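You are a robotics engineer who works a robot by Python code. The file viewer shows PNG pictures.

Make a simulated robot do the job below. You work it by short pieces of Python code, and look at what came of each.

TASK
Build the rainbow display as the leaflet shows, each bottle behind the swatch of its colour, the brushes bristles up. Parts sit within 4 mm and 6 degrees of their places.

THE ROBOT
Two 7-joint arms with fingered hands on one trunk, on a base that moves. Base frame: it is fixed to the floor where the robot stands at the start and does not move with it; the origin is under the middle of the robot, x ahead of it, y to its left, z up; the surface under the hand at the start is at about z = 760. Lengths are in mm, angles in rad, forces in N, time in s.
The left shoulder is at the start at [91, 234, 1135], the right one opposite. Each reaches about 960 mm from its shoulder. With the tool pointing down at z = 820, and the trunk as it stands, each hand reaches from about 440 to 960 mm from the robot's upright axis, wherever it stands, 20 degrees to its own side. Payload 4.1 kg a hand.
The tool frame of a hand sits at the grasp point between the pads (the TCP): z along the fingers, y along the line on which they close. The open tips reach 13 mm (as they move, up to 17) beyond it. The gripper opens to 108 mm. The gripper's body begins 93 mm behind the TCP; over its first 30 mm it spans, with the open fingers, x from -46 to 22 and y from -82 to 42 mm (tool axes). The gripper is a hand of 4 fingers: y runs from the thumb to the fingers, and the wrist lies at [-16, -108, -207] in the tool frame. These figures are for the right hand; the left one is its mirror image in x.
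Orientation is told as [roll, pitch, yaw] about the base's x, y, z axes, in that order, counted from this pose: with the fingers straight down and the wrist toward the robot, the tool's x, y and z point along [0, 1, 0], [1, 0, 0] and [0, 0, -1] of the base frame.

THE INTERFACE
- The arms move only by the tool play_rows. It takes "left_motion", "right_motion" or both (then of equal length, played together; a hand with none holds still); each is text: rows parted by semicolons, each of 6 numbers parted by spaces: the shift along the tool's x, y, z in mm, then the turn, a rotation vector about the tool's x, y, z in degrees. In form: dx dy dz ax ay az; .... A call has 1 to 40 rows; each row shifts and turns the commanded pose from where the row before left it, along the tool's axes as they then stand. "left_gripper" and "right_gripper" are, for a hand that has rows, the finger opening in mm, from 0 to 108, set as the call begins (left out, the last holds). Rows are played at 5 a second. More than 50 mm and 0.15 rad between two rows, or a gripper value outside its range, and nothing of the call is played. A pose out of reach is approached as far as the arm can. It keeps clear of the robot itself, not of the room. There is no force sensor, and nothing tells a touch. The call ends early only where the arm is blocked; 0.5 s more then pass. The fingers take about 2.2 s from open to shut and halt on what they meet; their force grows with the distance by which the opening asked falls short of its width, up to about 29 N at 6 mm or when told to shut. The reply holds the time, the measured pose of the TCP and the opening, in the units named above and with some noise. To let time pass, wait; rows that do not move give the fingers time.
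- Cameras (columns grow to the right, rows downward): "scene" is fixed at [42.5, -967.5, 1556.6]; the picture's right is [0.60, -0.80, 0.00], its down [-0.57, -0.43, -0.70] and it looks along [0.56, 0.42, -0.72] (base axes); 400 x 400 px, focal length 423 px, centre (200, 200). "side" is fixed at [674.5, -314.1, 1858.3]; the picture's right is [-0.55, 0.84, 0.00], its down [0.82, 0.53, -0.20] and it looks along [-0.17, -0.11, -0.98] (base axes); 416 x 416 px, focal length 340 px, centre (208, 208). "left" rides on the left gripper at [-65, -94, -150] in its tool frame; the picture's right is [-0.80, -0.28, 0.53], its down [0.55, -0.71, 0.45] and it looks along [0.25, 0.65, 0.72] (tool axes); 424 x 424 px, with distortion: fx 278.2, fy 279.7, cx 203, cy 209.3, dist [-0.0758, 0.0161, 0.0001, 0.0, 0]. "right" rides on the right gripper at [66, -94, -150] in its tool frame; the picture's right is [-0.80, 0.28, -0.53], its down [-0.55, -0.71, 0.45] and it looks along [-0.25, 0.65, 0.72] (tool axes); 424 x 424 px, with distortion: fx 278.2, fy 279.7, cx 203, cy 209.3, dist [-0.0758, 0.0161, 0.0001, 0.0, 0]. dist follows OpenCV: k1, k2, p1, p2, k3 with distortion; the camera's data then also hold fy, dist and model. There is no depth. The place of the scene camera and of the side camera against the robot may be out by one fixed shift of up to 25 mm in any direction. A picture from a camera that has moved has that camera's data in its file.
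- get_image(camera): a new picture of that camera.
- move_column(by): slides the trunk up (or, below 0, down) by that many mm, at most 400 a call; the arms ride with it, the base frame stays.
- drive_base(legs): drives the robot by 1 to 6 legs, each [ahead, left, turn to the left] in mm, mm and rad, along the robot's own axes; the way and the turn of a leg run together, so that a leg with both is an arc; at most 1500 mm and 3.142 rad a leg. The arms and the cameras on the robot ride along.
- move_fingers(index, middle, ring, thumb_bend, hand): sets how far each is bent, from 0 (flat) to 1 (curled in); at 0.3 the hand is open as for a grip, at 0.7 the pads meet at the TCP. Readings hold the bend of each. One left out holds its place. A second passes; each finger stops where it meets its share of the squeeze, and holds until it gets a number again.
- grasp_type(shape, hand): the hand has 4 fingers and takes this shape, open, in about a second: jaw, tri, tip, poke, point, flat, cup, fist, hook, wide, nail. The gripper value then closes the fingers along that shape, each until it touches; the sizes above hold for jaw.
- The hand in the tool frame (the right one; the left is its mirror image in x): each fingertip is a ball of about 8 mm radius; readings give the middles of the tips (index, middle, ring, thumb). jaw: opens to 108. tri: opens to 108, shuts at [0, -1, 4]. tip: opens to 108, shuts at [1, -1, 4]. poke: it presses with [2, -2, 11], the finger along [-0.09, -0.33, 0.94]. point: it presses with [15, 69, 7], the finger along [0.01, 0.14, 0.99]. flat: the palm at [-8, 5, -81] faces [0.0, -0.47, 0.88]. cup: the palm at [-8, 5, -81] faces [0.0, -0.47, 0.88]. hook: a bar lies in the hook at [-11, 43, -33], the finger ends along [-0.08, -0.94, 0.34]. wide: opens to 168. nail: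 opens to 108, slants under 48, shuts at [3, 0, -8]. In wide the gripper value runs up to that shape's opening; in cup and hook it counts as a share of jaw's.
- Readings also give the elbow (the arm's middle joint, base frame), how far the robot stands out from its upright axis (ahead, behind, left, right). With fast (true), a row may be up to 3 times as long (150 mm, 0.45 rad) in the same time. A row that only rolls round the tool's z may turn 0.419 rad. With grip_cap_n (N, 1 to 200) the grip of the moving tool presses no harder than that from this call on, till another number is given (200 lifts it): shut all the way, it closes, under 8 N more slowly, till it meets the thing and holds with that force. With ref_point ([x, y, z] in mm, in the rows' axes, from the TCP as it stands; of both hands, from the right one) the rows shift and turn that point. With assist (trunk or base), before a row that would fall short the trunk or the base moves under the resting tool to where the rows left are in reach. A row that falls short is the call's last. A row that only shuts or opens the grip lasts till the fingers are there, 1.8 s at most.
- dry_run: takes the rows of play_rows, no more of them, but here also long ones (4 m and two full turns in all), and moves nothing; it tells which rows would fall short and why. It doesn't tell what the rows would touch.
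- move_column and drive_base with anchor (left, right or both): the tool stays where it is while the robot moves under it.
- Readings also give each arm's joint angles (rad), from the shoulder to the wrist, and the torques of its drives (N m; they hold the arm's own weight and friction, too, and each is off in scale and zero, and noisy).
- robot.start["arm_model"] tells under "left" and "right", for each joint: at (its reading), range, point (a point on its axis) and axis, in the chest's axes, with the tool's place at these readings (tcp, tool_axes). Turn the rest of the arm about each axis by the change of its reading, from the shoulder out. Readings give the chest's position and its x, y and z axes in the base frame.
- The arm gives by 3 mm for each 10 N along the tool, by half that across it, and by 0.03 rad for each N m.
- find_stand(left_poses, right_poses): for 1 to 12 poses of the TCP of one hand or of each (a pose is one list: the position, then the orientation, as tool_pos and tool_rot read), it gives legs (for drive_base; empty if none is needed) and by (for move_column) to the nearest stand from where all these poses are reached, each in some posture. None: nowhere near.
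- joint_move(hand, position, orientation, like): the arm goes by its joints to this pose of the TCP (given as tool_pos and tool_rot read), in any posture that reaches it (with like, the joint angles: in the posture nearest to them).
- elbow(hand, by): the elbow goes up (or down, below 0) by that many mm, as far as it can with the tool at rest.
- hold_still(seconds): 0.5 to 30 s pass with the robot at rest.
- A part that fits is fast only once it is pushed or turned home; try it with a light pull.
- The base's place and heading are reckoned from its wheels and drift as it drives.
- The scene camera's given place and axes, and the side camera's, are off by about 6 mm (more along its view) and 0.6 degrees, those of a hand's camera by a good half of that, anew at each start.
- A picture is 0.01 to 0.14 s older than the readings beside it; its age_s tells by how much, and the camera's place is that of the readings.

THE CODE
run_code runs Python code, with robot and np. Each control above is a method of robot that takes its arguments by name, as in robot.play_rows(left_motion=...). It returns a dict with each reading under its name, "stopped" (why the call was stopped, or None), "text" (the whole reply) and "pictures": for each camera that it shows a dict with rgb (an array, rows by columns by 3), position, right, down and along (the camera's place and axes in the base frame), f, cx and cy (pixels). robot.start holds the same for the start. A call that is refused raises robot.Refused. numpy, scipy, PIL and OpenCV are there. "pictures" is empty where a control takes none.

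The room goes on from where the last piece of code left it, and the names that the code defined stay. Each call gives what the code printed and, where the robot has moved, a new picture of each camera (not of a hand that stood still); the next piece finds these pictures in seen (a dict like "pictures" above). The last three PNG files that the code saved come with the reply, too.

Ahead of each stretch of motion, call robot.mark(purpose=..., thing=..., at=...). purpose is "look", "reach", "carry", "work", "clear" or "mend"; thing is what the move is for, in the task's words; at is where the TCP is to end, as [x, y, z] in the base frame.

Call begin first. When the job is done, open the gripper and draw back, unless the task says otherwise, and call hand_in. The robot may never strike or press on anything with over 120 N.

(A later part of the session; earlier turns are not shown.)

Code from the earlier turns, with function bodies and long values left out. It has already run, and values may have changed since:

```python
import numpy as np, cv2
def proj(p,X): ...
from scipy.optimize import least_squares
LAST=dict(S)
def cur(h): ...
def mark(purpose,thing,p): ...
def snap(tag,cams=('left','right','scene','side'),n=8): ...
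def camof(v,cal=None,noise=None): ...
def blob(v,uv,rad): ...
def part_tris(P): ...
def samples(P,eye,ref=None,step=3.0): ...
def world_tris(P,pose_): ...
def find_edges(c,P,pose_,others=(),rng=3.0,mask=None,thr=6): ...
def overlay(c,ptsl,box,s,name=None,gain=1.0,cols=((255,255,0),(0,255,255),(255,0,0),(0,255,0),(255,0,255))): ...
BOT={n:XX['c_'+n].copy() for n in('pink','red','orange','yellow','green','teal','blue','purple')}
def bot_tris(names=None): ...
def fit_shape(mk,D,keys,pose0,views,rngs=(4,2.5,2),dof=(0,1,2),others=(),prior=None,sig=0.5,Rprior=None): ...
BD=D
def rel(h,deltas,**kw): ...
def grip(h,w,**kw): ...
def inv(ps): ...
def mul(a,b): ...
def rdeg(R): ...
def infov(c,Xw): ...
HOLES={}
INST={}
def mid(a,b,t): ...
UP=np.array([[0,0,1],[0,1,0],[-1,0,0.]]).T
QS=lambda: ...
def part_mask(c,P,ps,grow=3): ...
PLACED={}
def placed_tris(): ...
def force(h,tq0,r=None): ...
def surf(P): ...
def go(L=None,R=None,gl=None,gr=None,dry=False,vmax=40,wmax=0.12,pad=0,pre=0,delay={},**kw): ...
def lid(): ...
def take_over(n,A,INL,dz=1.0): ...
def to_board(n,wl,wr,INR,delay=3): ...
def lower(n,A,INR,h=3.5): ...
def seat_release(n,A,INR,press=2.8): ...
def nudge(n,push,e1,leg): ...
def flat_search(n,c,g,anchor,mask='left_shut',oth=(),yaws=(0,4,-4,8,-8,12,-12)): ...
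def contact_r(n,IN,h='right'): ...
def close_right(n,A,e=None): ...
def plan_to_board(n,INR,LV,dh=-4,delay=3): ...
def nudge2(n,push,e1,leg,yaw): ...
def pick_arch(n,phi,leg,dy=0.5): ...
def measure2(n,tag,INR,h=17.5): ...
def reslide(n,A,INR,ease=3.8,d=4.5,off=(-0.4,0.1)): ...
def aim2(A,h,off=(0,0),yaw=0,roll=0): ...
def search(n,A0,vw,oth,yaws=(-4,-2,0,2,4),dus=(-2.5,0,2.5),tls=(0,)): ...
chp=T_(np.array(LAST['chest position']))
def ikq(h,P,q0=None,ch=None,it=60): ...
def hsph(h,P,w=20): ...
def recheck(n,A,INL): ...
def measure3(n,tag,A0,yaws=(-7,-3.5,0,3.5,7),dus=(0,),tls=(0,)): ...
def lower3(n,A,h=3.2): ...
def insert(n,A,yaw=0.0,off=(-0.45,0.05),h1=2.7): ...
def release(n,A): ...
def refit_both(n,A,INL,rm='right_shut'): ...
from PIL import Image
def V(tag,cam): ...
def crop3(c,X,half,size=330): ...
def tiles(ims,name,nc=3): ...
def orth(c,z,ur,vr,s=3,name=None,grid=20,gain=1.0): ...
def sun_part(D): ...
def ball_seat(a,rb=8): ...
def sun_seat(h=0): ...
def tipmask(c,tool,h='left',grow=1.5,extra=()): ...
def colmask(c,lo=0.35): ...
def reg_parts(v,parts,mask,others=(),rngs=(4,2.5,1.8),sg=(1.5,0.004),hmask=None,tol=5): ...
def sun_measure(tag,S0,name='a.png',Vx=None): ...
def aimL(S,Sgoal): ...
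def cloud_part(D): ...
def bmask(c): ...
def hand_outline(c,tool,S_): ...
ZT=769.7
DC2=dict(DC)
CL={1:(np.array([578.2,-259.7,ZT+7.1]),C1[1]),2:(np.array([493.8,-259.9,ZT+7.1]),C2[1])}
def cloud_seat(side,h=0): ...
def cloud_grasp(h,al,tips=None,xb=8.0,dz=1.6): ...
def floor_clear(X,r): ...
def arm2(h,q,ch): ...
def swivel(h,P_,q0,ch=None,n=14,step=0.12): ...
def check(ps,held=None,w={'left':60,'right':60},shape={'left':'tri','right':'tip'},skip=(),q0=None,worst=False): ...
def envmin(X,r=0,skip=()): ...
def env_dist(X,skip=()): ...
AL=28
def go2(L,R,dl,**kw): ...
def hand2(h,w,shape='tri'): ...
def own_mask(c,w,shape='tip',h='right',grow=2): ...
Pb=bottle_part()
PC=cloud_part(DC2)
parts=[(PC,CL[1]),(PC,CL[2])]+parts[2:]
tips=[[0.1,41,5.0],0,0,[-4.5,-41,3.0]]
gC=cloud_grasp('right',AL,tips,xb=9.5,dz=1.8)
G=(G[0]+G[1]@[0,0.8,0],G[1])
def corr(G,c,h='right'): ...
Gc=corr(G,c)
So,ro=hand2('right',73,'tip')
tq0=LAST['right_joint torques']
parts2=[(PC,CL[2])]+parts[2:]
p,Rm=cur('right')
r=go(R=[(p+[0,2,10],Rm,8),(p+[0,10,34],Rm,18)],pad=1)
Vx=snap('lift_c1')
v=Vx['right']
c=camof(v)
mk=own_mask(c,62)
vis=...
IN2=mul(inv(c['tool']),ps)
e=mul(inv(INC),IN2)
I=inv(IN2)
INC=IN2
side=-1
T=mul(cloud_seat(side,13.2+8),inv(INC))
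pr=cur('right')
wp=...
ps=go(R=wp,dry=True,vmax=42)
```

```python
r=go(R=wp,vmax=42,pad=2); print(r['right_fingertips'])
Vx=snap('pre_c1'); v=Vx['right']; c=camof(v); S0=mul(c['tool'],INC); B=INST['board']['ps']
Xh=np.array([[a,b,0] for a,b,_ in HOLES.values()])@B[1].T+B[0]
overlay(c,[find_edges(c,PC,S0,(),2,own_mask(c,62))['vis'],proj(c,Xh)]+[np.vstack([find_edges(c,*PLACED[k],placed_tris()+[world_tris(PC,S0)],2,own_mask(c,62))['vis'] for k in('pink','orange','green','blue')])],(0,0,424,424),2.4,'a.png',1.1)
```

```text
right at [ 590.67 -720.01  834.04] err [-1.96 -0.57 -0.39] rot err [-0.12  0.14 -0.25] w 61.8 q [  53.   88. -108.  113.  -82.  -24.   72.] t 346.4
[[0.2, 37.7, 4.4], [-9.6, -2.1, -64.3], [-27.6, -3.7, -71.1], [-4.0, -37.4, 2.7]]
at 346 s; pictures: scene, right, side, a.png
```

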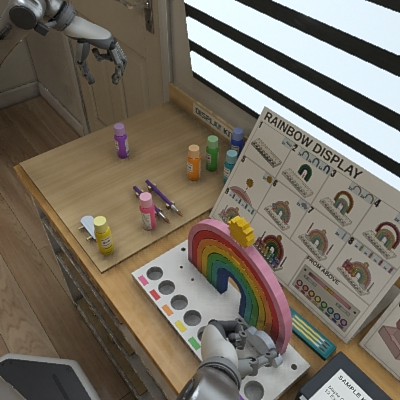

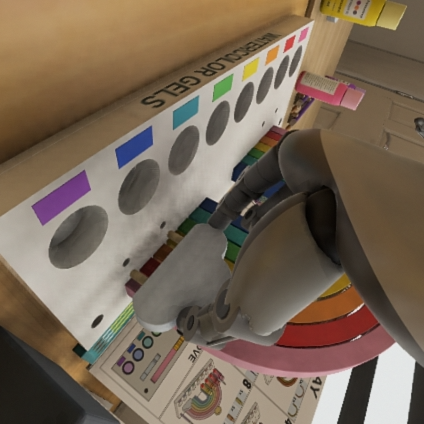

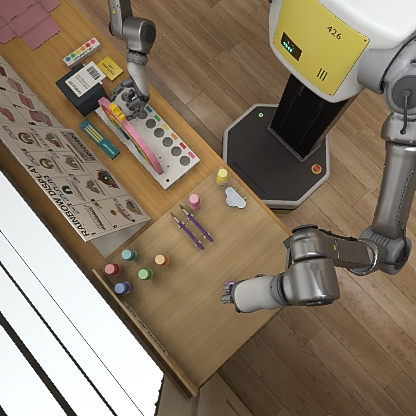

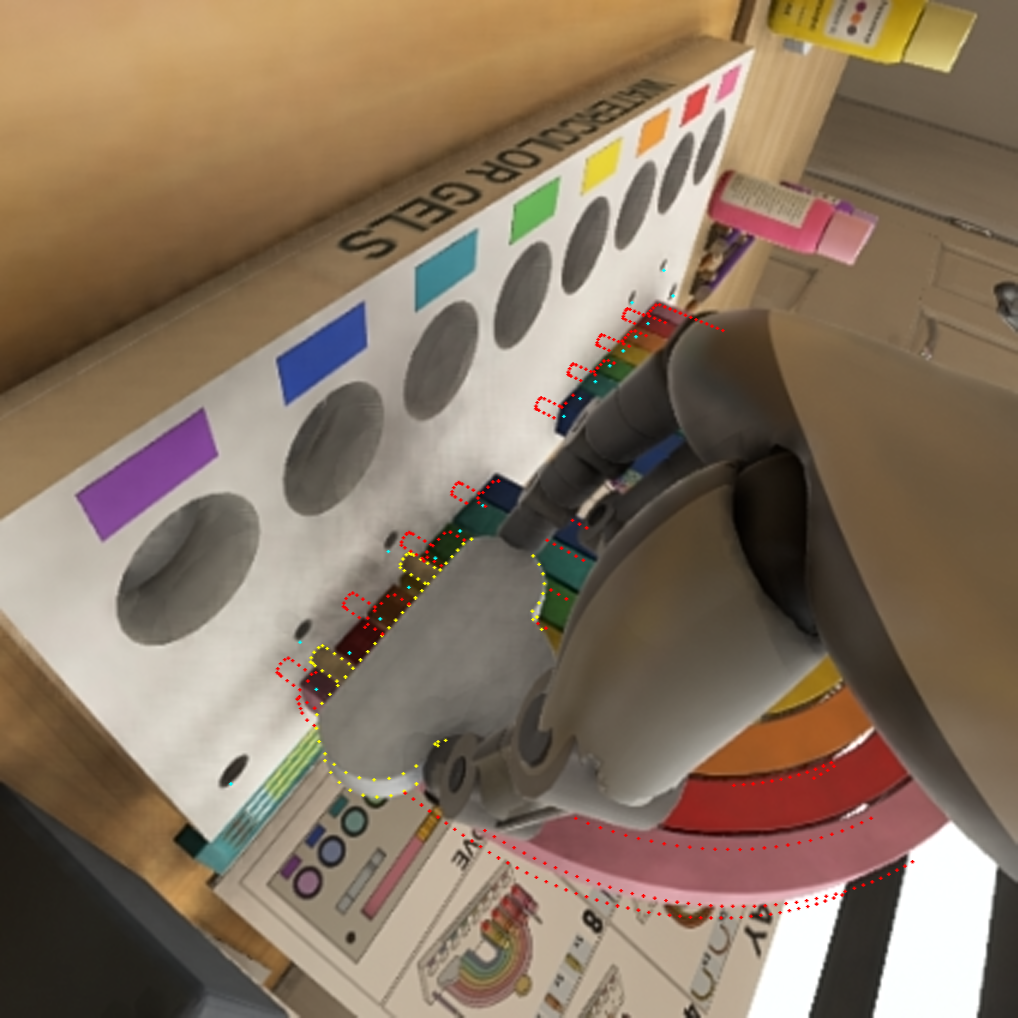

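```python
_samples=samples; _part_tris=part_tris
def samples(P,eye,ref=None,step=3.0):
    if 'rings' not in P: return _samples(P,eye,ref,step)
    X=[];Tn=[]
    for a,b,r_ in P['rings']:
        m=10 if r_<4 else 14 if r_<8 else 30
        for t in (np.arange(m)+.5)/m*2*np.pi: X.append([a+r_*np.cos(t),b+r_*np.sin(t),0]); Tn.append([-np.sin(t),np.cos(t),0])
    return np.array(X),np.array(Tn,float),np.ones(len(X))
def part_tris(P): return np.array([[[0,0,-50],[1,0,-50],[0,1,-50.]]]) if 'rings' in P else _part_tris(P)
POCK=dict(zip(['pink','red','orange','yellow','green','teal','blue','purple'],[154.3,110.2,66.1,22.05,-22,-66.05,-110.3,-154.2]))
def board_rings(skip=()): return (dict(rings=[(-86.2,b,17.7) for k,b in POCK.items() if k not in skip],cyl=[]),INST['board']['ps'])
def hole_pts(v,mask,names,tol=3):
    c=camof(v); B=INST['board']['ps']; X=[];U=[]
    for k in names:
        a,b,r_=HOLES[k]; Xw=B[0]+B[1]@[a,b,0]; ok,uv=infov(c,Xw[None]); uv=uv[0]
        if not ok[0] or mask[int(uv[1]),int(uv[0])]: continue
        m=blob(v,uv,r_*c['f']/((Xw-c['position'])@c['along']))
        if m is not None and np.linalg.norm(m-uv)<tol: X.append(Xw);U.append(m)
    return np.array(X).reshape(-1,3),np.array(U).reshape(-1,2)
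def reg_board(v,mask,oth,arches=('pink','red','orange','yellow','green','teal','blue'),rngs=(7,5,3,2,1.5),holes=(),skip=(),sg=(2.5,0.005)):
    sg=np.array([sg[0]]*3+[sg[1]]*3); x=np.zeros(6); parts=[board_rings(skip)]+[PLACED[k] for k in arches]; Xh=np.zeros((0,3)); uh=np.zeros((0,2))
    for it,rng in enumerate(rngs):
        v['noise']=x*sg; c=camof(v); Es=[]
        for j,(P,ps) in enumerate(parts if it>0 else parts[:1]):
            E=find_edges(c,P,ps,oth+([lid()] if j else []),rng if j==0 else min(rng,2.5),mask); E['Xw']=E['X']@ps[1].T+ps[0]; E['w']=E['w']*(1 if j==0 else 0.5); Es.append(E)
        Xw,tg,nn=[np.vstack([E[k] for E in Es]) for k in('Xw','tg','n')]; w=np.concatenate([E['w'] for E in Es])
        if it>=2: Xh,uh=hole_pts(v,mask,holes)
        def res(x):
            c=camof(v,None,x*sg); return np.r_[((proj(c,Xw)-tg)*nn).sum(1)*w/0.5,((proj(c,Xh)-uh)/0.15).ravel() if len(Xh) else [],x]
        so=least_squares(res,x,loss='cauchy',f_scale=1.5); x=so.x
    v['noise']=x*sg; print('  reg',v['cam'],len(Xw),len(Xh),v['noise'][:3],np.degrees(v['noise'][3:]),'res',round(float(np.median(np.abs(so.fun[:-6])))*.5,2),'holes',np.round((proj(camof(v),Xh)-uh).ravel(),1) if len(Xh) else '')
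def fixed_reg(v,mask,oth,parts,rngs=(2,1.5)):
    "small image shift of a fixed camera, from what is already built"
    c=camof(v); c['wt']=1; d=np.zeros(2)
    for rng in rngs:
        Es=[(find_edges(c,P,ps,oth,rng,mask),ps) for P,ps in parts]
        r_=np.concatenate([((proj(c,E['X']@ps[1].T+ps[0])-E['tg'])*E['n']).sum(1) for E,ps in Es if len(E['idx'])]); nn=np.vstack([E['n'] for E,ps in Es]); w=np.concatenate([E['w'] for E,ps in Es])
        s=least_squares(lambda d:(r_+nn@d)*w/0.3,np.zeros(2),loss='cauchy').x; c['cx']+=s[0]; c['cy']+=s[1]; d+=s
    print('  shift',v['cam'],d); return c
def cloud_measure(tag,IN,side,name='a.png',w=62,Vx=None,rngs=(5,3,2,1.5)):
    Vx=Vx or snap(tag); v=Vx['right']; v['noise']=np.zeros(6); c=camof(v); S0=mul(c['tool'],IN); mk=own_mask(c,w); oth=placed_tris()
    hs=['cL0','cL1','cR0','cR1','bL','bR']; m2=mk|part_mask(c,PC,S0,2)
    for k in PLACED:
        if k.startswith('cloud'): m2|=part_mask(c,*PLACED[k],2)
    reg_board(v,m2,oth,holes=hs); c=camof(v); S0=mul(c['tool'],IN); vw=[(c,mk)]
    for k in('side','scene'):
        cf=camof(Vx[k]); Sx=hand2('right',w,'tip'); cf['tool']=c['tool']; mf=own_mask(cf,w,grow=0)
        cf=fixed_reg(Vx[k],mf|part_mask(cf,PC,S0,2),oth,[board_rings(),PLACED['pink'],PLACED['red']]); cf['wt']=0.5; vw.append((cf,mf))
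    S,_,vis=fit_shape(lambda D:PC,{},[],S0,vw,rngs=rngs,dof=range(6),others=oth+[lid()])
    Q=mul(inv(INST['board']['ps']),S); o=np.array([Q[0]+Q[1]@[-DC2['pl'],s*20,0]-[-32,side*112.5+s*20,0] for s in(1,-1)])
    print('pegs L',o[0],'R',o[1],'tilt',rdeg(Q[1]@UP.T)); IN2=mul(inv(c['tool']),S); e=mul(inv(IN),IN2); print('in-hand change',e[0],rdeg(e[1]))
    a=np.linspace(0,6.28,14); B=INST['board']['ps']; ring=np.vstack([np.c_[-32+3.4*np.cos(a),side*112.5+s*20+3.4*np.sin(a),a*0] for s in(1,-1)])@B[1].T+B[0]; ims=[]
    for (cc,m),v1 in zip(vw,vis):
        X=S[0]+S[1]@[8,0,0]; uv=proj(cc,X[None])[0]; h=55*cc['f']/np.linalg.norm(X-cc['position'])*(1 if cc is c else 1.2); sz=760 if cc is c else 380
        ims.append(Image.fromarray(overlay(cc,[v1,proj(cc,ring)],(uv[0]-h,uv[1]-h,uv[0]+h,uv[1]+h),sz/(2*h),None,1.35 if cc is c else 1.1)).crop((0,0,sz,sz)))
    im=Image.new('RGB',(1140,760)); im.paste(ims[0],(0,0)); im.paste(ims[1],(760,0)); im.paste(ims[2],(760,380)); im.save(name)
    return S,IN2,o
S,INC,o=cloud_measure('pre_c1',INC,side,Vx=Vx)
```

```text
reg right 528 5 [ 1.71 -2.67  0.99] [0.11 0.08 0.18] res 0.07 holes [ 0.2  0.3 -0.2 -0.2 -0.4  0.4 -0.3  0.7  0.1  0.9]
  shift side [-0.03  0.01]
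  shift scene [ 0.08 -0.01]
  fit n [83, 25, 72] med 0.07 sd [0.48 0.21 0.21 0.52 1.09 1.05]
pegs L [-0.72 -3.15  8.92] R [-0.66 -3.15  8.89] tilt [0.04 0.74 0.08]
in-hand change [0.33 0.09 0.17] [ 0.16  0.52 -0.05]
at 346 s; pictures: a.png
```

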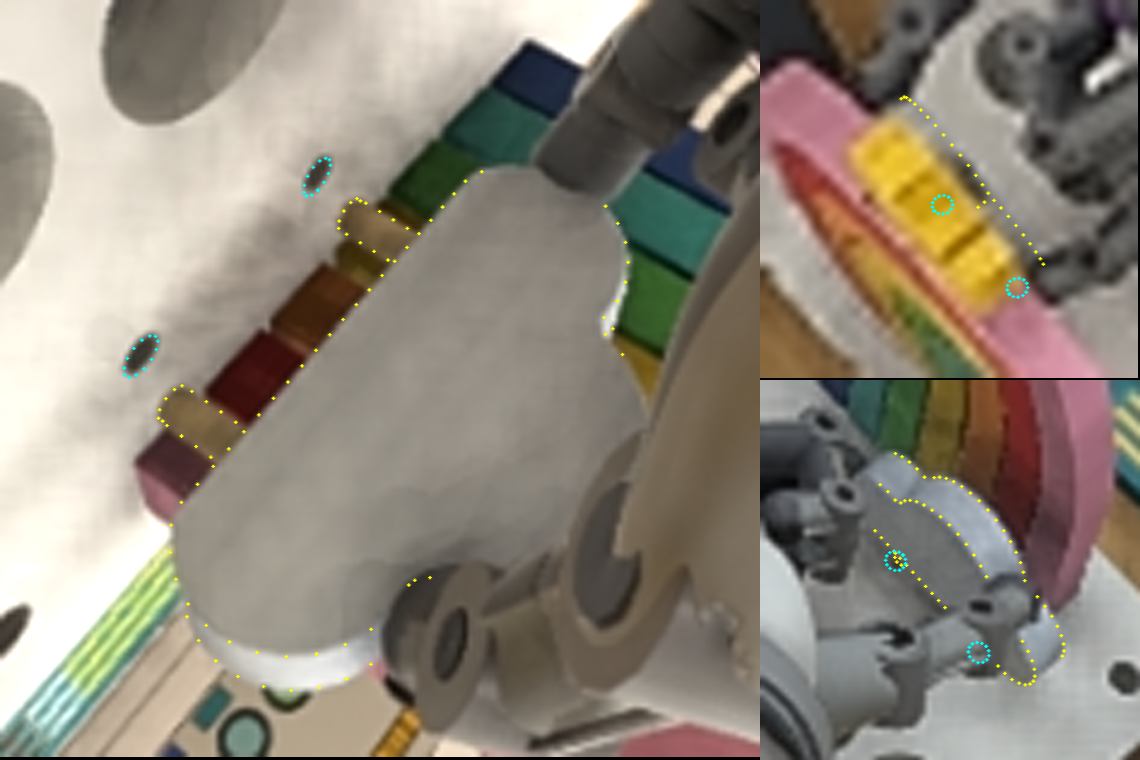

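```python
v=Vx['right']; c=camof(v); mk=own_mask(c,62); oth=placed_tris()+[lid()]
cf=camof(Vx['scene']); cf['tool']=c['tool']; mf=own_mask(cf,62,grow=0); cf=fixed_reg(Vx['scene'],mf|part_mask(cf,PC,S,2),placed_tris(),[board_rings(),PLACED['pink'],PLACED['red']])
def pegoff(S,side,pl=None):
    Q=mul(inv(INST['board']['ps']),S); return np.array([Q[0]+Q[1]@[-(pl or DC2['pl']),s*20,0]-[-32,side*112.5+s*20,0] for s in(1,-1)])
dv=S[0]-c['position']; dv/=np.linalg.norm(dv); print('view dir',dv)
for d in(-4,-3,-2,-1,0,1,2):
    Sd=(S[0]+dv*d,S[1]); E=find_edges(cf,PC,Sd,oth,1.5,mf); r_=((proj(cf,E['X']@Sd[1].T+Sd[0])-E['tg'])*E['n']).sum(1); print(d,len(r_),round(float(np.mean(np.minimum(abs(r_),0.6)*E['w'])/np.mean(E['w'])),3))
c_l=camof(V('lift_c1','right')); M_=mul(c['tool'],inv(c_l['tool'])); c_l=dict(c_l); c_l['position']=M_[0]+M_[1]@c_l['position']
for k in('right','down','along'): c_l[k]=M_[1]@c_l[k]
for nm,vw in(('here',[(c,mk)]),('here+scene',[(c,mk),(cf,mf)]),('lift',[(c_l,mk)])):
    Sx,Dx,_=fit_shape(cloud_part,DC2,['h1','y1','r1','t','pl','pr'],S,vw,rngs=(2,1.5,1.2),dof=range(6),others=oth if nm!='lift' else ())
    print(nm,np.round(pegoff(Sx,side,Dx['pl']),2).tolist(),{k:round(float(x),2) for k,x in Dx.items()})
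```

```text
shift scene [ 0.08 -0.01]
view dir [ 0.86  0.39 -0.33]
-4 51 0.517
-3 67 0.535
-2 68 0.524
-1 71 0.382
0 72 0.252
1 73 0.353
2 74 0.501
  fit n [82] med 0.08 sd [1.89 0.73 0.56 1.02 2.72 2.46 0.36 0.52 0.39 2.06 0.47 0.11]
here [[0.44, -2.53, 8.4], [1.18, -2.53, 8.12]] {'h1': 13.93, 'y1': 26.22, 'r1': 15.78, 'h2': 25.38, 'r2': 22.3, 't': 14.42, 'py': 20.0, 'pl': 13.64, 'pr': 3.08}
  fit n [82, 72] med 0.06 sd [0.43 0.21 0.23 0.55 1.17 0.91 0.3  0.44 0.32 0.49 0.29 0.1 ]
here+scene [[-0.29, -3.01, 8.78], [-0.11, -3.01, 8.73]] {'h1': 13.89, 'y1': 26.22, 'r1': 15.76, 'h2': 25.38, 'r2': 22.3, 't': 13.81, 'py': 20.0, 'pl': 13.49, 'pr': 3.06}
  fit n [85] med 0.08 sd [2.18 0.84 0.66 1.07 3.4  2.62 0.38 0.49 0.39 2.54 0.55 0.11]
lift [[1.23, -2.18, 7.67], [2.44, -2.16, 7.1]] {'h1': 13.91, 'y1': 26.08, 'r1': 15.75, 'h2': 25.38, 'r2': 22.3, 't': 16.7, 'py': 20.0, 'pl': 13.8, 'pr': 2.72}
at 346 s; pictures: none, as the robot has not moved
```

```python
DC2.update(t=14.0,pl=13.6,pr=3.0,h1=13.9,y1=26.15,r1=15.8); PC=cloud_part(DC2)
S,INC,o=cloud_measure('pre_c1',INC,side,Vx=Vx,rngs=(2,1.5))
def aimR(S,Sg): return mul(mul(Sg,inv(S)),cur('right'))
T1=aimR(S,cloud_seat(side,DC2['pl']+2.2)); tq0=LAST['right_joint torques']
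r=go(R=[(*T1,4)],wmax=0.02,pad=1); print(r['right_fingertips'],force('right',tq0))
S,INC,o=cloud_measure('low_c1',INC,side)
```

```text
reg right 526 5 [ 1.71 -2.66  0.99] [0.11 0.08 0.18] res 0.07 holes [ 0.2  0.3 -0.2 -0.2 -0.4  0.4 -0.3  0.7  0.1  0.9]
  shift side [-0.03  0.01]
  shift scene [ 0.08 -0.01]
  fit n [82, 24, 72] med 0.06 sd [0.44 0.19 0.19 0.46 1.03 0.93]
pegs L [-0.21 -2.94  8.69] R [ 0.13 -2.94  8.56] tilt [0.18 0.25 0.49]
in-hand change [ 0.13  0.18 -0.54] [ 0.4  -0.48 -0.14]
right at [ 589.46 -716.83  829.34] err [-1.21  0.03  1.79] rot err [ 0.3  -0.38  0.05] w 61.9 q [  52.   87. -108.  112.  -80.  -26.   69.] t 347.7
[[1.4, 37.3, 3.4], [-9.6, -2.1, -64.3], [-27.6, -3.7, -71.1], [-4.0, -37.4, 2.7]] [-0.3  -0.02 -0.54]
  reg right 530 3 [ 3.03 -2.38 -0.1 ] [0.12 0.04 0.11] res 0.07 holes [ 0.3  0.  -0.2 -0.6  0.1  0.8]
  shift side [-0.04  0.01]
  shift scene [ 0.08 -0.02]
  fit n [81, 21, 72] med 0.07 sd [0.46 0.2  0.19 0.46 1.1  0.96]
pegs L [0.53 0.17 2.61] R [0.93 0.17 2.74] tilt [-0.18 -0.94  0.57]
in-hand change [-0.22 -0.25 -0.2 ] [ 0.59 -0.52  0.49]
at 348 s; pictures: scene, right, side, a.png
```

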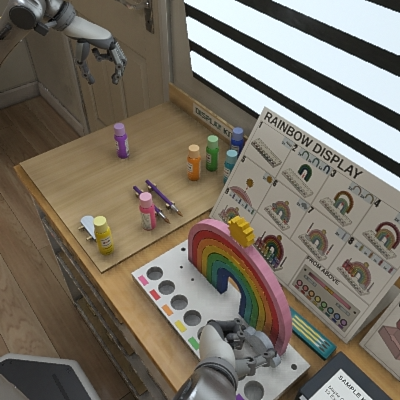

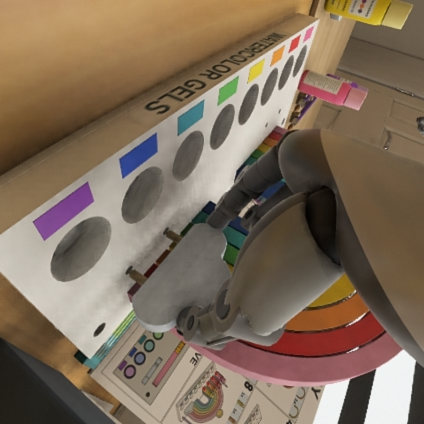

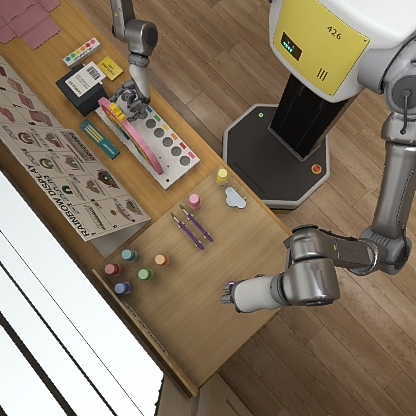

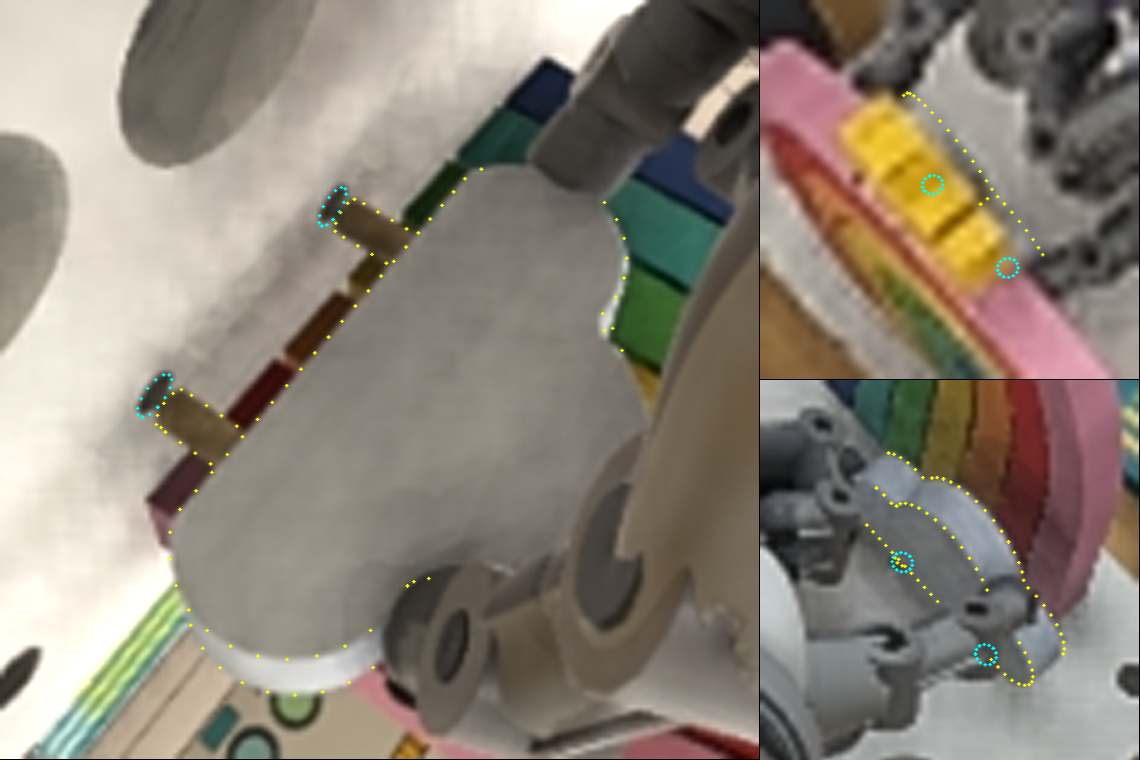

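```python
p,Rm=cur('right'); om=o.mean(0); mark('work','cloud',p+[-om[0],-om[1],-om[2]-DC2['pl']]); tq0=LAST['right_joint torques']
r=go(R=[(p+[-om[0],-om[1],-om[2]+1.8],Rm,1.0),(p+[-om[0],-om[1],-om[2]-2.5],Rm,2.2)],pad=1); print(force('right',tq0))
S,INC,o=cloud_measure('ins_c1',INC,side)
```

```text
right at [ 588.8  -716.41  823.22] err [ 0.07  0.59 -0.95] rot err [-0.05 -0.06 -0.06] w 62.0 q [  52.   86. -109.  112.  -80.  -28.   69.] t 349.4
[-0.02 -0.56  0.43]
  reg right 475 3 [ 2.78 -1.93  1.04] [0.16 0.06 0.15] res 0.07 holes [ 0.3 -0.1 -0.4 -0.2 -0.   0.8]
  shift side [-0.03  0.01]
  shift scene [ 0.08 -0.01]
  fit n [66, 21, 69] med 0.06 sd [0.66 0.28 0.2  0.64 1.74 1.3 ]
pegs L [ 0.03  0.87 -2.33] R [ 0.59  0.88 -2.19] tilt [-0.2  -1.42  0.81]
in-hand change [ 0.02 -0.14 -0.36] [ 0.25 -0.44  0.01]
at 349 s; pictures: scene, right, side, a.png
```

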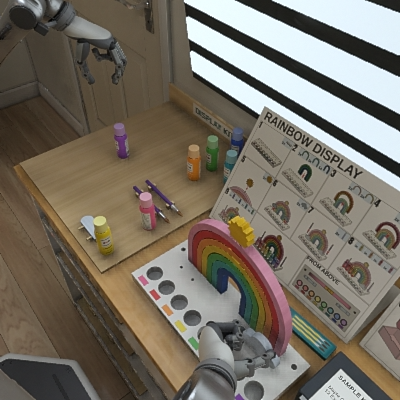

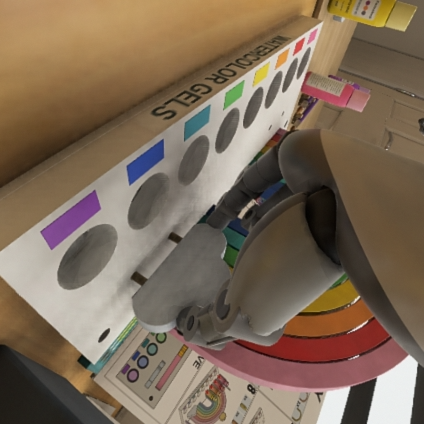

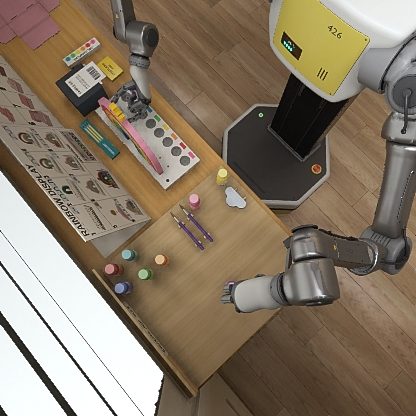

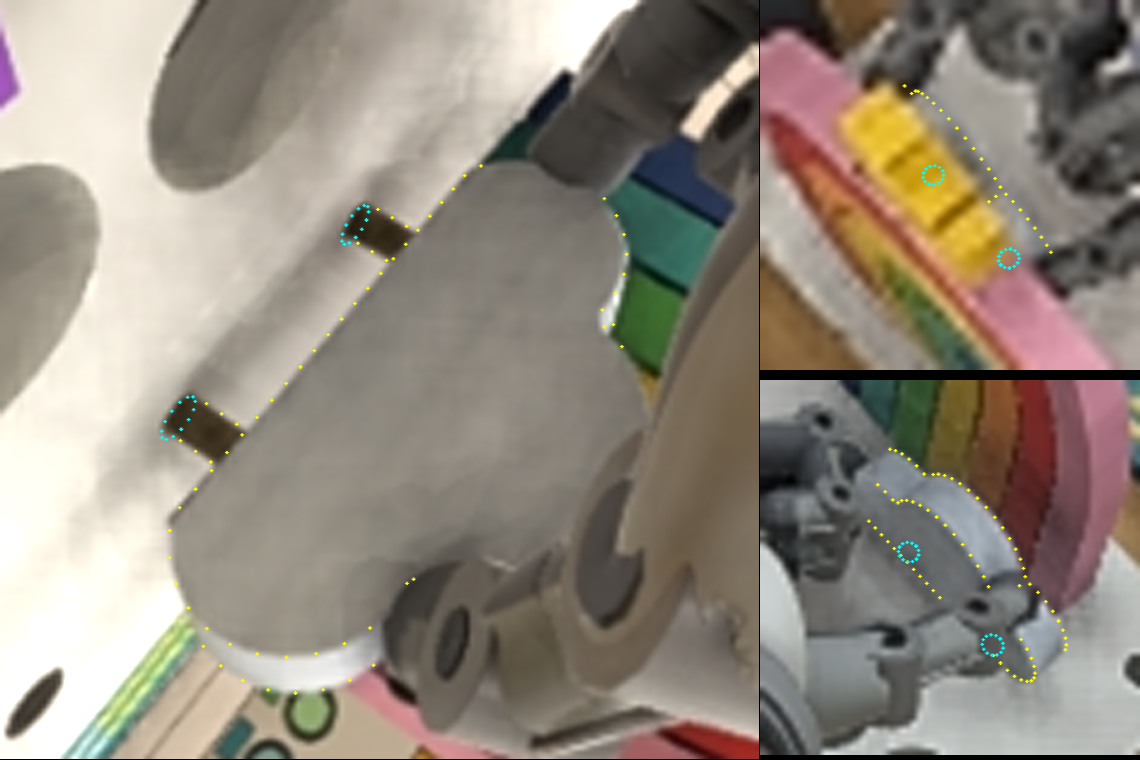

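```python
def cloud_seat_release(k,S,INC,o,side):
    p,Rm=cur('right'); om=o.mean(0); d=DC2['pl']+om[2]+0.9
    r=go(R=[(p+[-om[0]*0.5,-om[1]*0.5,-d],Rm,3.2)],pad=1); print(force('right',tq0))
    S,INC,o=cloud_measure('seat_c%d'%k,INC,side)
    if o[:,2].max()>-DC2['pl']+1.2: print('NOT SEATED'); return S,INC,o
    p,Rm=cur('right'); z=Rm[:,2]; mark('clear','cloud',p-z*36+[0,0,8])
    r=rel('right',[(0,0,0.7),(0,0,0),(0,0,0),tuple(-z*4+[0,0,1]),tuple(-z*14+[0,0,3]),tuple(-z*18+[0,0,4]),(0,0,0)],right_gripper=77)
    Vx=snap('done_c%d'%k); c=camof(Vx['right']); S,_,o=cloud_measure('',mul(inv(c['tool']),S),side,Vx=Vx,w=77,rngs=(7,5,3,2,1.5)); PLACED['cloud%d'%k]=(PC,S); return S,INC,o
S,INC,o=cloud_seat_release(1,S,INC,o,side)
```

```text
right at [ 588.54 -716.28  811.54] err [-0.1   0.57  0.56] rot err [ 0.06  0.06 -0.05] w 61.4 q [  51.   85. -109.  110.  -81.  -28.   70.] t 351.3
[ 1.36 -0.07  2.36]
  reg right 476 3 [ 3.05 -2.19  1.09] [ 0.16 -0.13  0.22] res 0.07 holes [ 0.2 -0.1  0.   0.1 -0.1  0.6]
  shift side [-0.03  0.03]
  shift scene [ 0.09 -0.01]
  fit n [52, 24, 67] med 0.05 sd [0.69 0.29 0.2  0.71 1.98 1.52]
pegs L [ -0.03   0.88 -13.28] R [  0.34   0.88 -13.42] tilt [ 0.21 -1.26  0.52]
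in-hand change [0.54 0.02 0.2 ] [-0.31  0.28 -0.35]
right at [ 559.26 -710.18  836.72] w 77.1 tips [[-0.2, 46.7, 3.7], [-10.7, -4.3, -51.3], [-27.3, -8.0, -60.2], [-4.7, -46.3, 3.2]] tq [10.87, 10.1, 5.93, 1.56, 0.19, -0.66, -0.04] t 354.0
  reg right 599 3 [ 2.07 -2.48  0.32] [ 0.15 -0.13  0.13] res 0.07 holes [ 0.1 -0.   0.1 -0.  -0.1  0.5]
  shift side [-0.03  0.01]
  shift scene [ 0.08 -0.  ]
  fit n [91, 30, 93] med 0.04 sd [0.5  0.24 0.18 0.65 1.41 1.17]
pegs L [ -0.25   0.73 -13.42] R [ -0.11   0.73 -13.72] tilt [ 0.43 -0.45  0.19]
in-hand change [-0.54  2.07  2.36] [-0.47  0.94 -0.07]
at 354 s; pictures: scene, right, side, a.png
```

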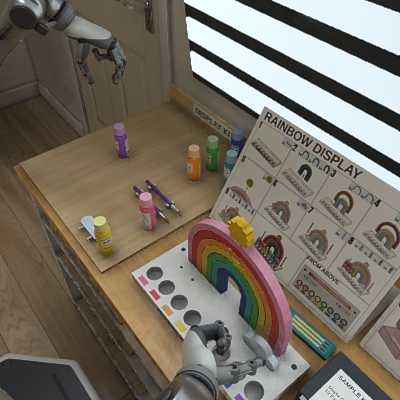

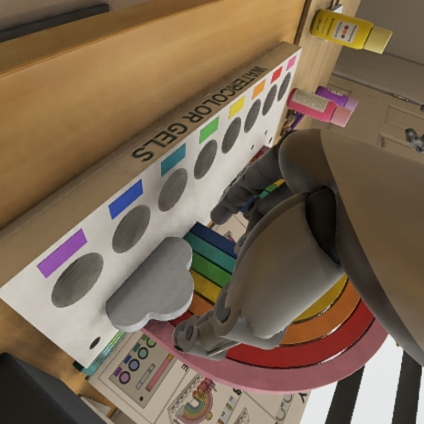

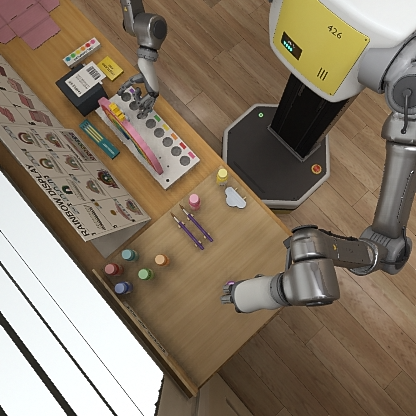

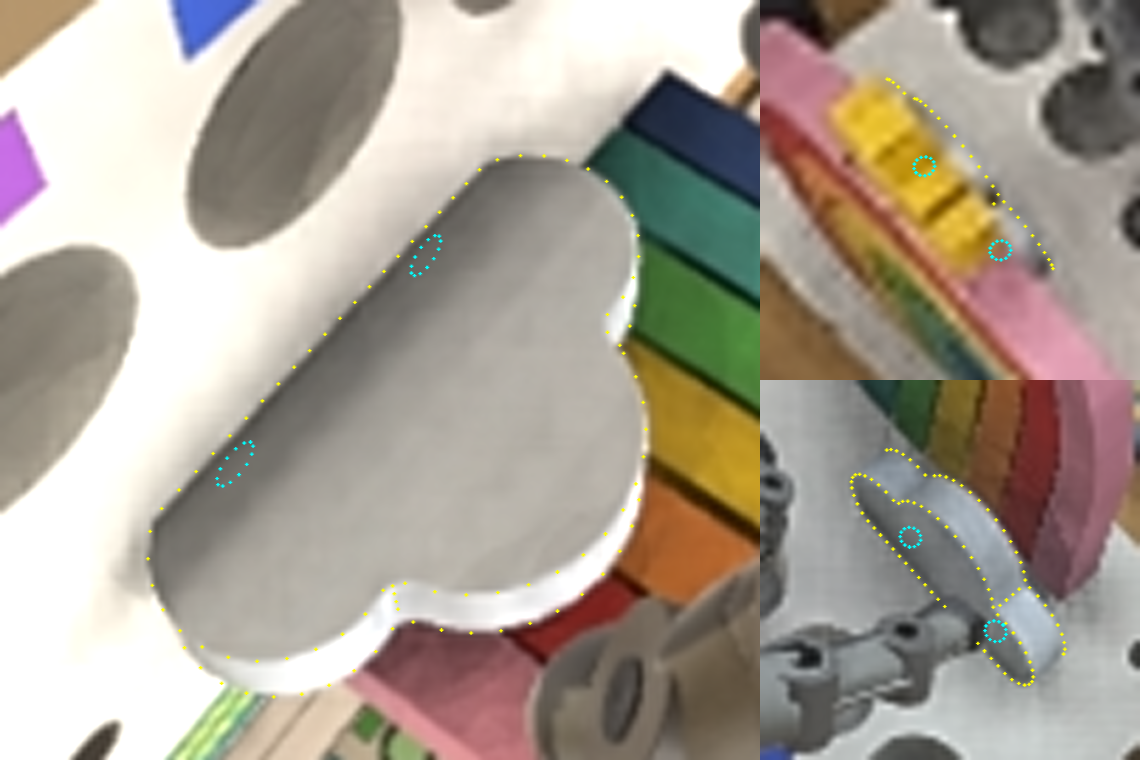

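```python
CL[2]=(np.r_[CL[2][0][:2],ZT+7.0],CL[2][1])
gC=cloud_grasp('right',AL,tips,xb=9.5,dz=1.0); G=mul(CL[2],gC); G=(G[0]+G[1]@[0,0.8,0],G[1]); hv=(G[0]+[2,5,36],G[1]); pr=cur('right')
wr=[(pr[0]+[-25,35,60],mid(pr,G,0.08)[1]),(np.array([510,-500,945.]),mid(pr,G,0.45)[1]),(np.array([500,-300,940.]),mid(pr,G,0.88)[1]),(G[0]+[-2,10,110],G[1]),(*hv,24)]
ps=go(R=wr,dry=True,vmax=45); check(ps,w={'left':40,'right':75},worst=True)
So,ro=hand2('right',74,'tip'); print({k:round(float((d-ro).min())) for k,d in env_dist(So@G[1].T+G[0]).items() if k in('b_pink','b_yellow')})
```

```text
19 rows; right hand would fall short: row 6, 7 (row 6: joint 3, 4 at its end (1 is at the shoulder); short by 19.0 mm and 0.052 rad; another posture of the arm reaches the last pose; with assist the robot looks for a place from which the rows are in reach)
right fingertips at the last pose, as now bent (base frame): [[434.0, -325.0, 812.0], [470.0, -374.0, 856.0], [490.0, -377.0, 856.0], [442.0, -418.0, 811.0]]
  right hand (29, 'b_yellow', 17) floor (29, 0) arm (63, 'b_pink', 18) held None q [ 102.    5. -145.   82.   34.   45.   73.] [123, 186, 170, 142, 123, 124, 135, 119, 72, 52]
  arm-arm [365, 365, 365, 364, 363, 362, 361, 360, 327, 291, 257, 225, 196, 180, 166, 168, 175, 181, 183]
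{'b_pink': 14, 'b_yellow': 24}
at 354 s; pictures: scene, side
```

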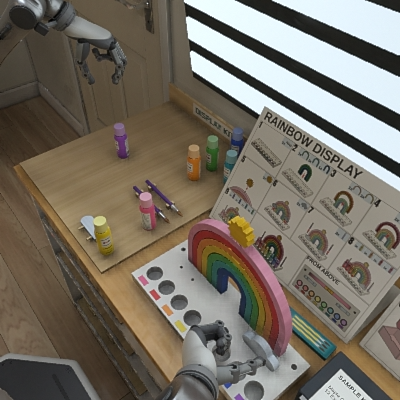

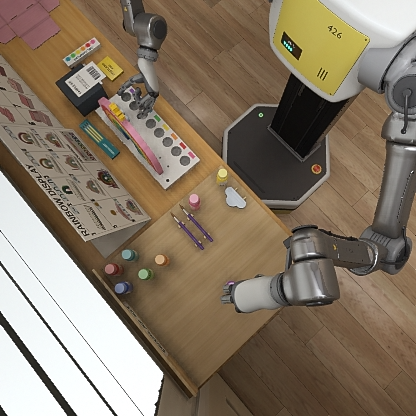

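```python
cands=[]
for f1,f2,f3,u2,z2 in[(0.15,0.55,0.9,545,945),(0.2,0.7,0.95,545,950),(0.03,0.3,0.7,540,935),(0.25,0.8,1.0,530,960),(0.1,0.45,0.85,565,930)]:
    wr=[(pr[0]+[-5,35,62],mid(pr,G,f1)[1]),(np.array([u2,-520,z2]),mid(pr,G,f2)[1]),(np.array([515,-310,940.]),mid(pr,G,f3)[1]),(G[0]+[-2,10,110],G[1]),(*hv,24)]
    print((f1,f2,f3,u2,z2)); ps=go(R=wr,dry=True,vmax=45); check(ps,w={'left':40,'right':75}); cands.append(wr)
```

```text
(0.15, 0.55, 0.9, 545, 945)
19 rows; every row is in reach
  right hand (29, 'b_yellow', 17) floor (28, 0) arm (62, 'b_pink', 18) held None q [ 101.    6. -143.   82.   30.   44.   76.] 
  arm-arm [365, 365, 364, 362, 361, 360, 360, 359, 356, 314, 273, 233, 200, 183, 166, 168, 175, 181, 183]
(0.2, 0.7, 0.95, 545, 950)
21 rows; every row is in reach
  right hand (29, 'b_yellow', 19) floor (26, 0) arm (57, 'b_pink', 20) held None q [  96.   11. -135.   79.   14.   43.   86.] 
  arm-arm [365, 365, 364, 363, 361, 360, 360, 359, 358, 358, 352, 312, 272, 233, 200, 184, 166, 168, 175, 181, 183]
(0.03, 0.3, 0.7, 540, 935)
19 rows; every row is in reach
  right hand (29, 'b_yellow', 17) floor (32, 0) arm (48, 'p_sun', 18) held None q [ 76.  19. -88.  87. 123. -54. -34.] 
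  arm-arm [365, 365, 365, 364, 363, 362, 360, 320, 281, 242, 211, 191, 182, 178, 169, 167, 173, 180, 183]
(0.25, 0.8, 1.0, 530, 960)
22 rows; every row is in reach
  right hand (29, 'b_yellow', 20) floor (25, 0) arm (54, 'b_pink', 21) held None q [  92.   13. -129.   76.    3.   44.   94.] 
  arm-arm [365, 365, 364, 363, 361, 360, 359, 359, 358, 358, 359, 356, 318, 278, 239, 206, 187, 167, 167, 174, 180, 183]
(0.1, 0.45, 0.85, 565, 930)
18 rows; every row is in reach
  right hand (29, 'b_yellow', 16) floor (33, 0) arm (63, 'b_pink', 17) held None q [ 102.    5. -145.   82.   34.   45.   73.] 
  arm-arm [365, 365, 364, 363, 362, 361, 360, 353, 314, 275, 238, 204, 185, 170, 166, 173, 180, 183]
at 354 s; pictures: scene, side
```

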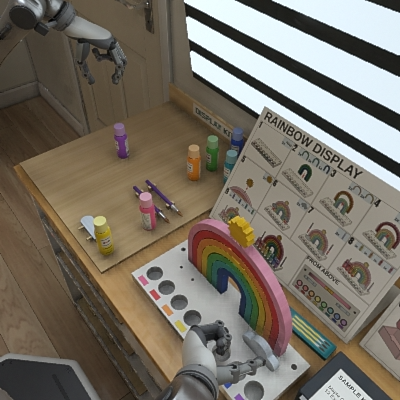

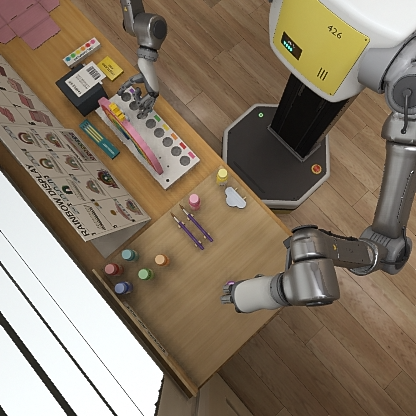

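```python
wr=cands[2]; ps=go(R=wr+[(*G,10)],dry=True,vmax=45); check(ps,w={'left':40,'right':75},worst=True)
mark('reach','cloud',G[0]); r=go(R=wr,gr=73,vmax=45,pad=1); print(r['right_fingertips'],envmin(*arm2('right',np.array(QS()['right']),chp)))
Vx=snap('hv_c2'); v=Vx['right']; c=camof(v); mk=own_mask(c,73)
parts=[(PC,CL[2]),(Pb,(BOT['yellow']-[0,0,BD['H']],np.eye(3)))]
reg_parts(v,parts,mk,[world_tris(*p_) for p_ in parts],rngs=(8,5,3,2,1.5),sg=(2.5,0.004)); c=camof(v)
ps,_,vis=fit_shape(lambda D:PC,{},[],CL[2],[(c,mk)],rngs=(3,2,1.5),dof=(0,1,5),others=bot_tris(['yellow'])); print(ps[0]-CL[2][0],rdeg(ps[1])); Cm=ps
overlay(c,[vis[0],find_edges(c,*parts[1],(),2,mk)['vis']],(20,170,290,424),3.4,'a.png',1.1)
```

```text
23 rows; every row is in reach
  right hand (14, 'b_pink', 22) floor (0, 22) arm (25, 'p_sun', 22) held None q [ 70.  18. -86.  84. 118. -55. -35.] [121, 175, 163, 150, 130, 135, 43, 23, 21, 20, 20, 18]
  arm-arm [365, 365, 365, 364, 363, 362, 361, 328, 288, 249, 216, 194, 183, 178, 170, 166, 172, 179, 186, 189, 192, 194, 195]
right at [ 517.24 -244.31  814.3 ] err [-1.58 -1.1  -3.96] rot err [-0.32 -0.06  0.04] w 73.8 q [  99.   10. -140.   83.   24.   42.   79.] t 359.0
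[[0.2, 44.8, 4.0], [-10.7, -4.3, -51.3], [-27.3, -8.0, -60.2], [-4.3, -43.9, 2.4]] ('b_pink', 63)
  reg right 199 0 [ 2.16 -0.86 -0.68] [ 0.24  0.03 -0.47] res 0.18
  fit n [85] med 0.25 sd [0.12 0.15 0.53]
[-0.15 -0.85  0.  ] [ 0.    0.   -0.22]
at 359 s; pictures: scene, right, side, a.png
```

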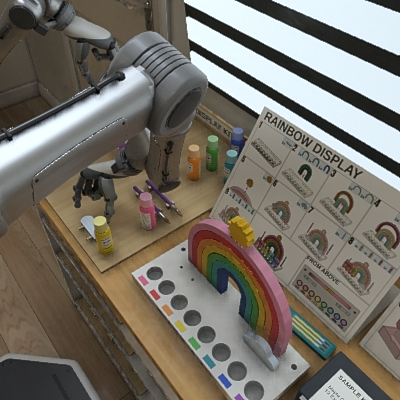

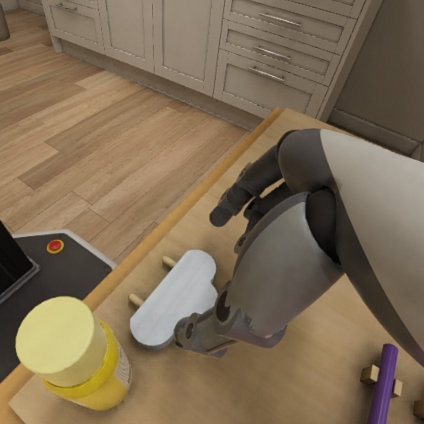

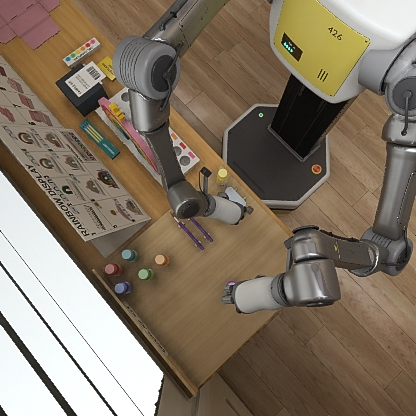

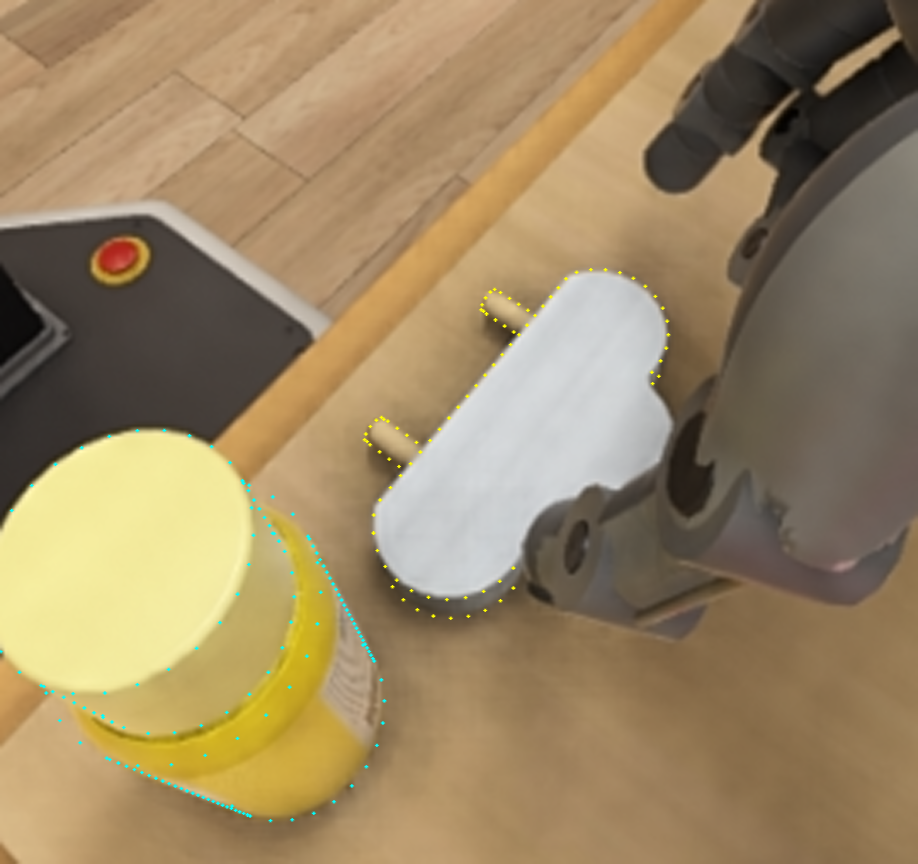

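```python
ps,_,vis=fit_shape(lambda D:PC,{},[],Cm,[(c,mk)],rngs=(3,2,1.5),dof=(0,1,2,5),others=bot_tris(['yellow'])); print(ps[0]-CL[2][0],rdeg(ps[1])); Cm=ps
gC=cloud_grasp('right',AL,tips,xb=10,dz=2.0); G=mul(Cm,gC); G=(G[0]+G[1]@[0,0.5,0],G[1]); Gc=corr(G,c); print(G[0],Gc[0])
ps=go(R=[Gc],dry=True); check(ps,w={'left':40,'right':74})
tq0=LAST['right_joint torques']
r=go(R=[(Gc[0]+[0,1,13],Gc[1],12),(*Gc,6)],wmax=0.05); print(force('right',tq0))
r=grip('right',0)
def in_hand(tag,IN,w=62):
    Vx=snap(tag); c=camof(Vx['right']); mk=own_mask(c,w)
    ps,_,vis=fit_shape(lambda D:PC,{},[],mul(c['tool'],IN),[(c,mk)],rngs=(7,5,3,2,1.5),dof=range(6),others=bot_tris(['yellow']))
    IN2=mul(inv(c['tool']),ps); e=mul(inv(IN),IN2); print(e[0],rdeg(e[1])); I=inv(IN2); tp=[I[0]+I[1]@np.array(LAST['right_fingertips'][k]) for k in(0,3)]; print(np.round(tp,1))
    overlay(c,[vis[0],proj(c,np.array(LAST['right_fingertips'])@c['tool'][1].T+c['tool'][0])],(100,190,280,370),5,'a.png',1.1); return IN2,np.array(tp)
INC2,tp=in_hand('grip_c2',INC)
if abs(tp[:,2]).max()<5.5 and 58<LAST['right_width']<68:
    p,Rm=cur('right'); mark('carry','cloud',mul(cloud_seat(1),inv(INC2))[0])
    r=go(R=[(p+[0,2,10],Rm,8),(p+[0,10,34],Rm,18)],pad=1); INC2,tp=in_hand('lift_c2',INC2)
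```

```text
fit n [84] med 0.08 sd [0.22 0.25 0.66 0.5 ]
[-0.92 -0.02 -2.7 ] [ 0.    0.   -0.32]
[ 516.34 -248.7   780.57] [ 514.19 -247.83  781.26]
2 rows; every row is in reach
  right hand (14, 'b_pink', 1) floor (-1, 1) arm (26, 'b_pink', 1) held None q [  94.    8. -139.   77.   21.   42.   81.] 
  arm-arm [191, 196]
right at [ 513.09 -247.99  784.42] err [-1.09 -0.16  3.16] rot err [-0.19 -0.07 -0.01] w 73.1 q [  92.   11. -135.   78.   12.   41.   86.] t 360.5
[-0.47 -1.28  1.59]
right w 62.8 tips [[0.4, 35.1, 4.0], [-9.9, -3.8, -53.2], [-26.6, -7.0, -62.5], [-3.6, -41.1, 3.0]] at [ 513.66 -248.51  784.32] t 361.6
  fit n [71] med 0.06 sd [0.38 0.42 1.01 1.63 1.54 0.64]
[ 0.98 -1.96  1.  ] [-0.35  1.26 -0.88]
[[ 10.6  45.2   3.7]
 [ 37.2 -26.3   4.1]]
right at [ 513.34 -238.07  816.6 ] err [-0.32  0.44 -1.72] rot err [0.46 0.46 0.11] w 61.6 q [  93.   13. -131.   79.    7.   42.   92.] t 363.3
  fit n [78] med 0.09 sd [0.29 0.29 0.75 1.42 1.37 0.59]
[-0.83  0.28 -0.56] [ 0.77 -0.32  0.82]
[[ 11.6  44.5   3.6]
 [ 37.8 -27.2   4.7]]
at 363 s; pictures: scene, right, side, a.png
```

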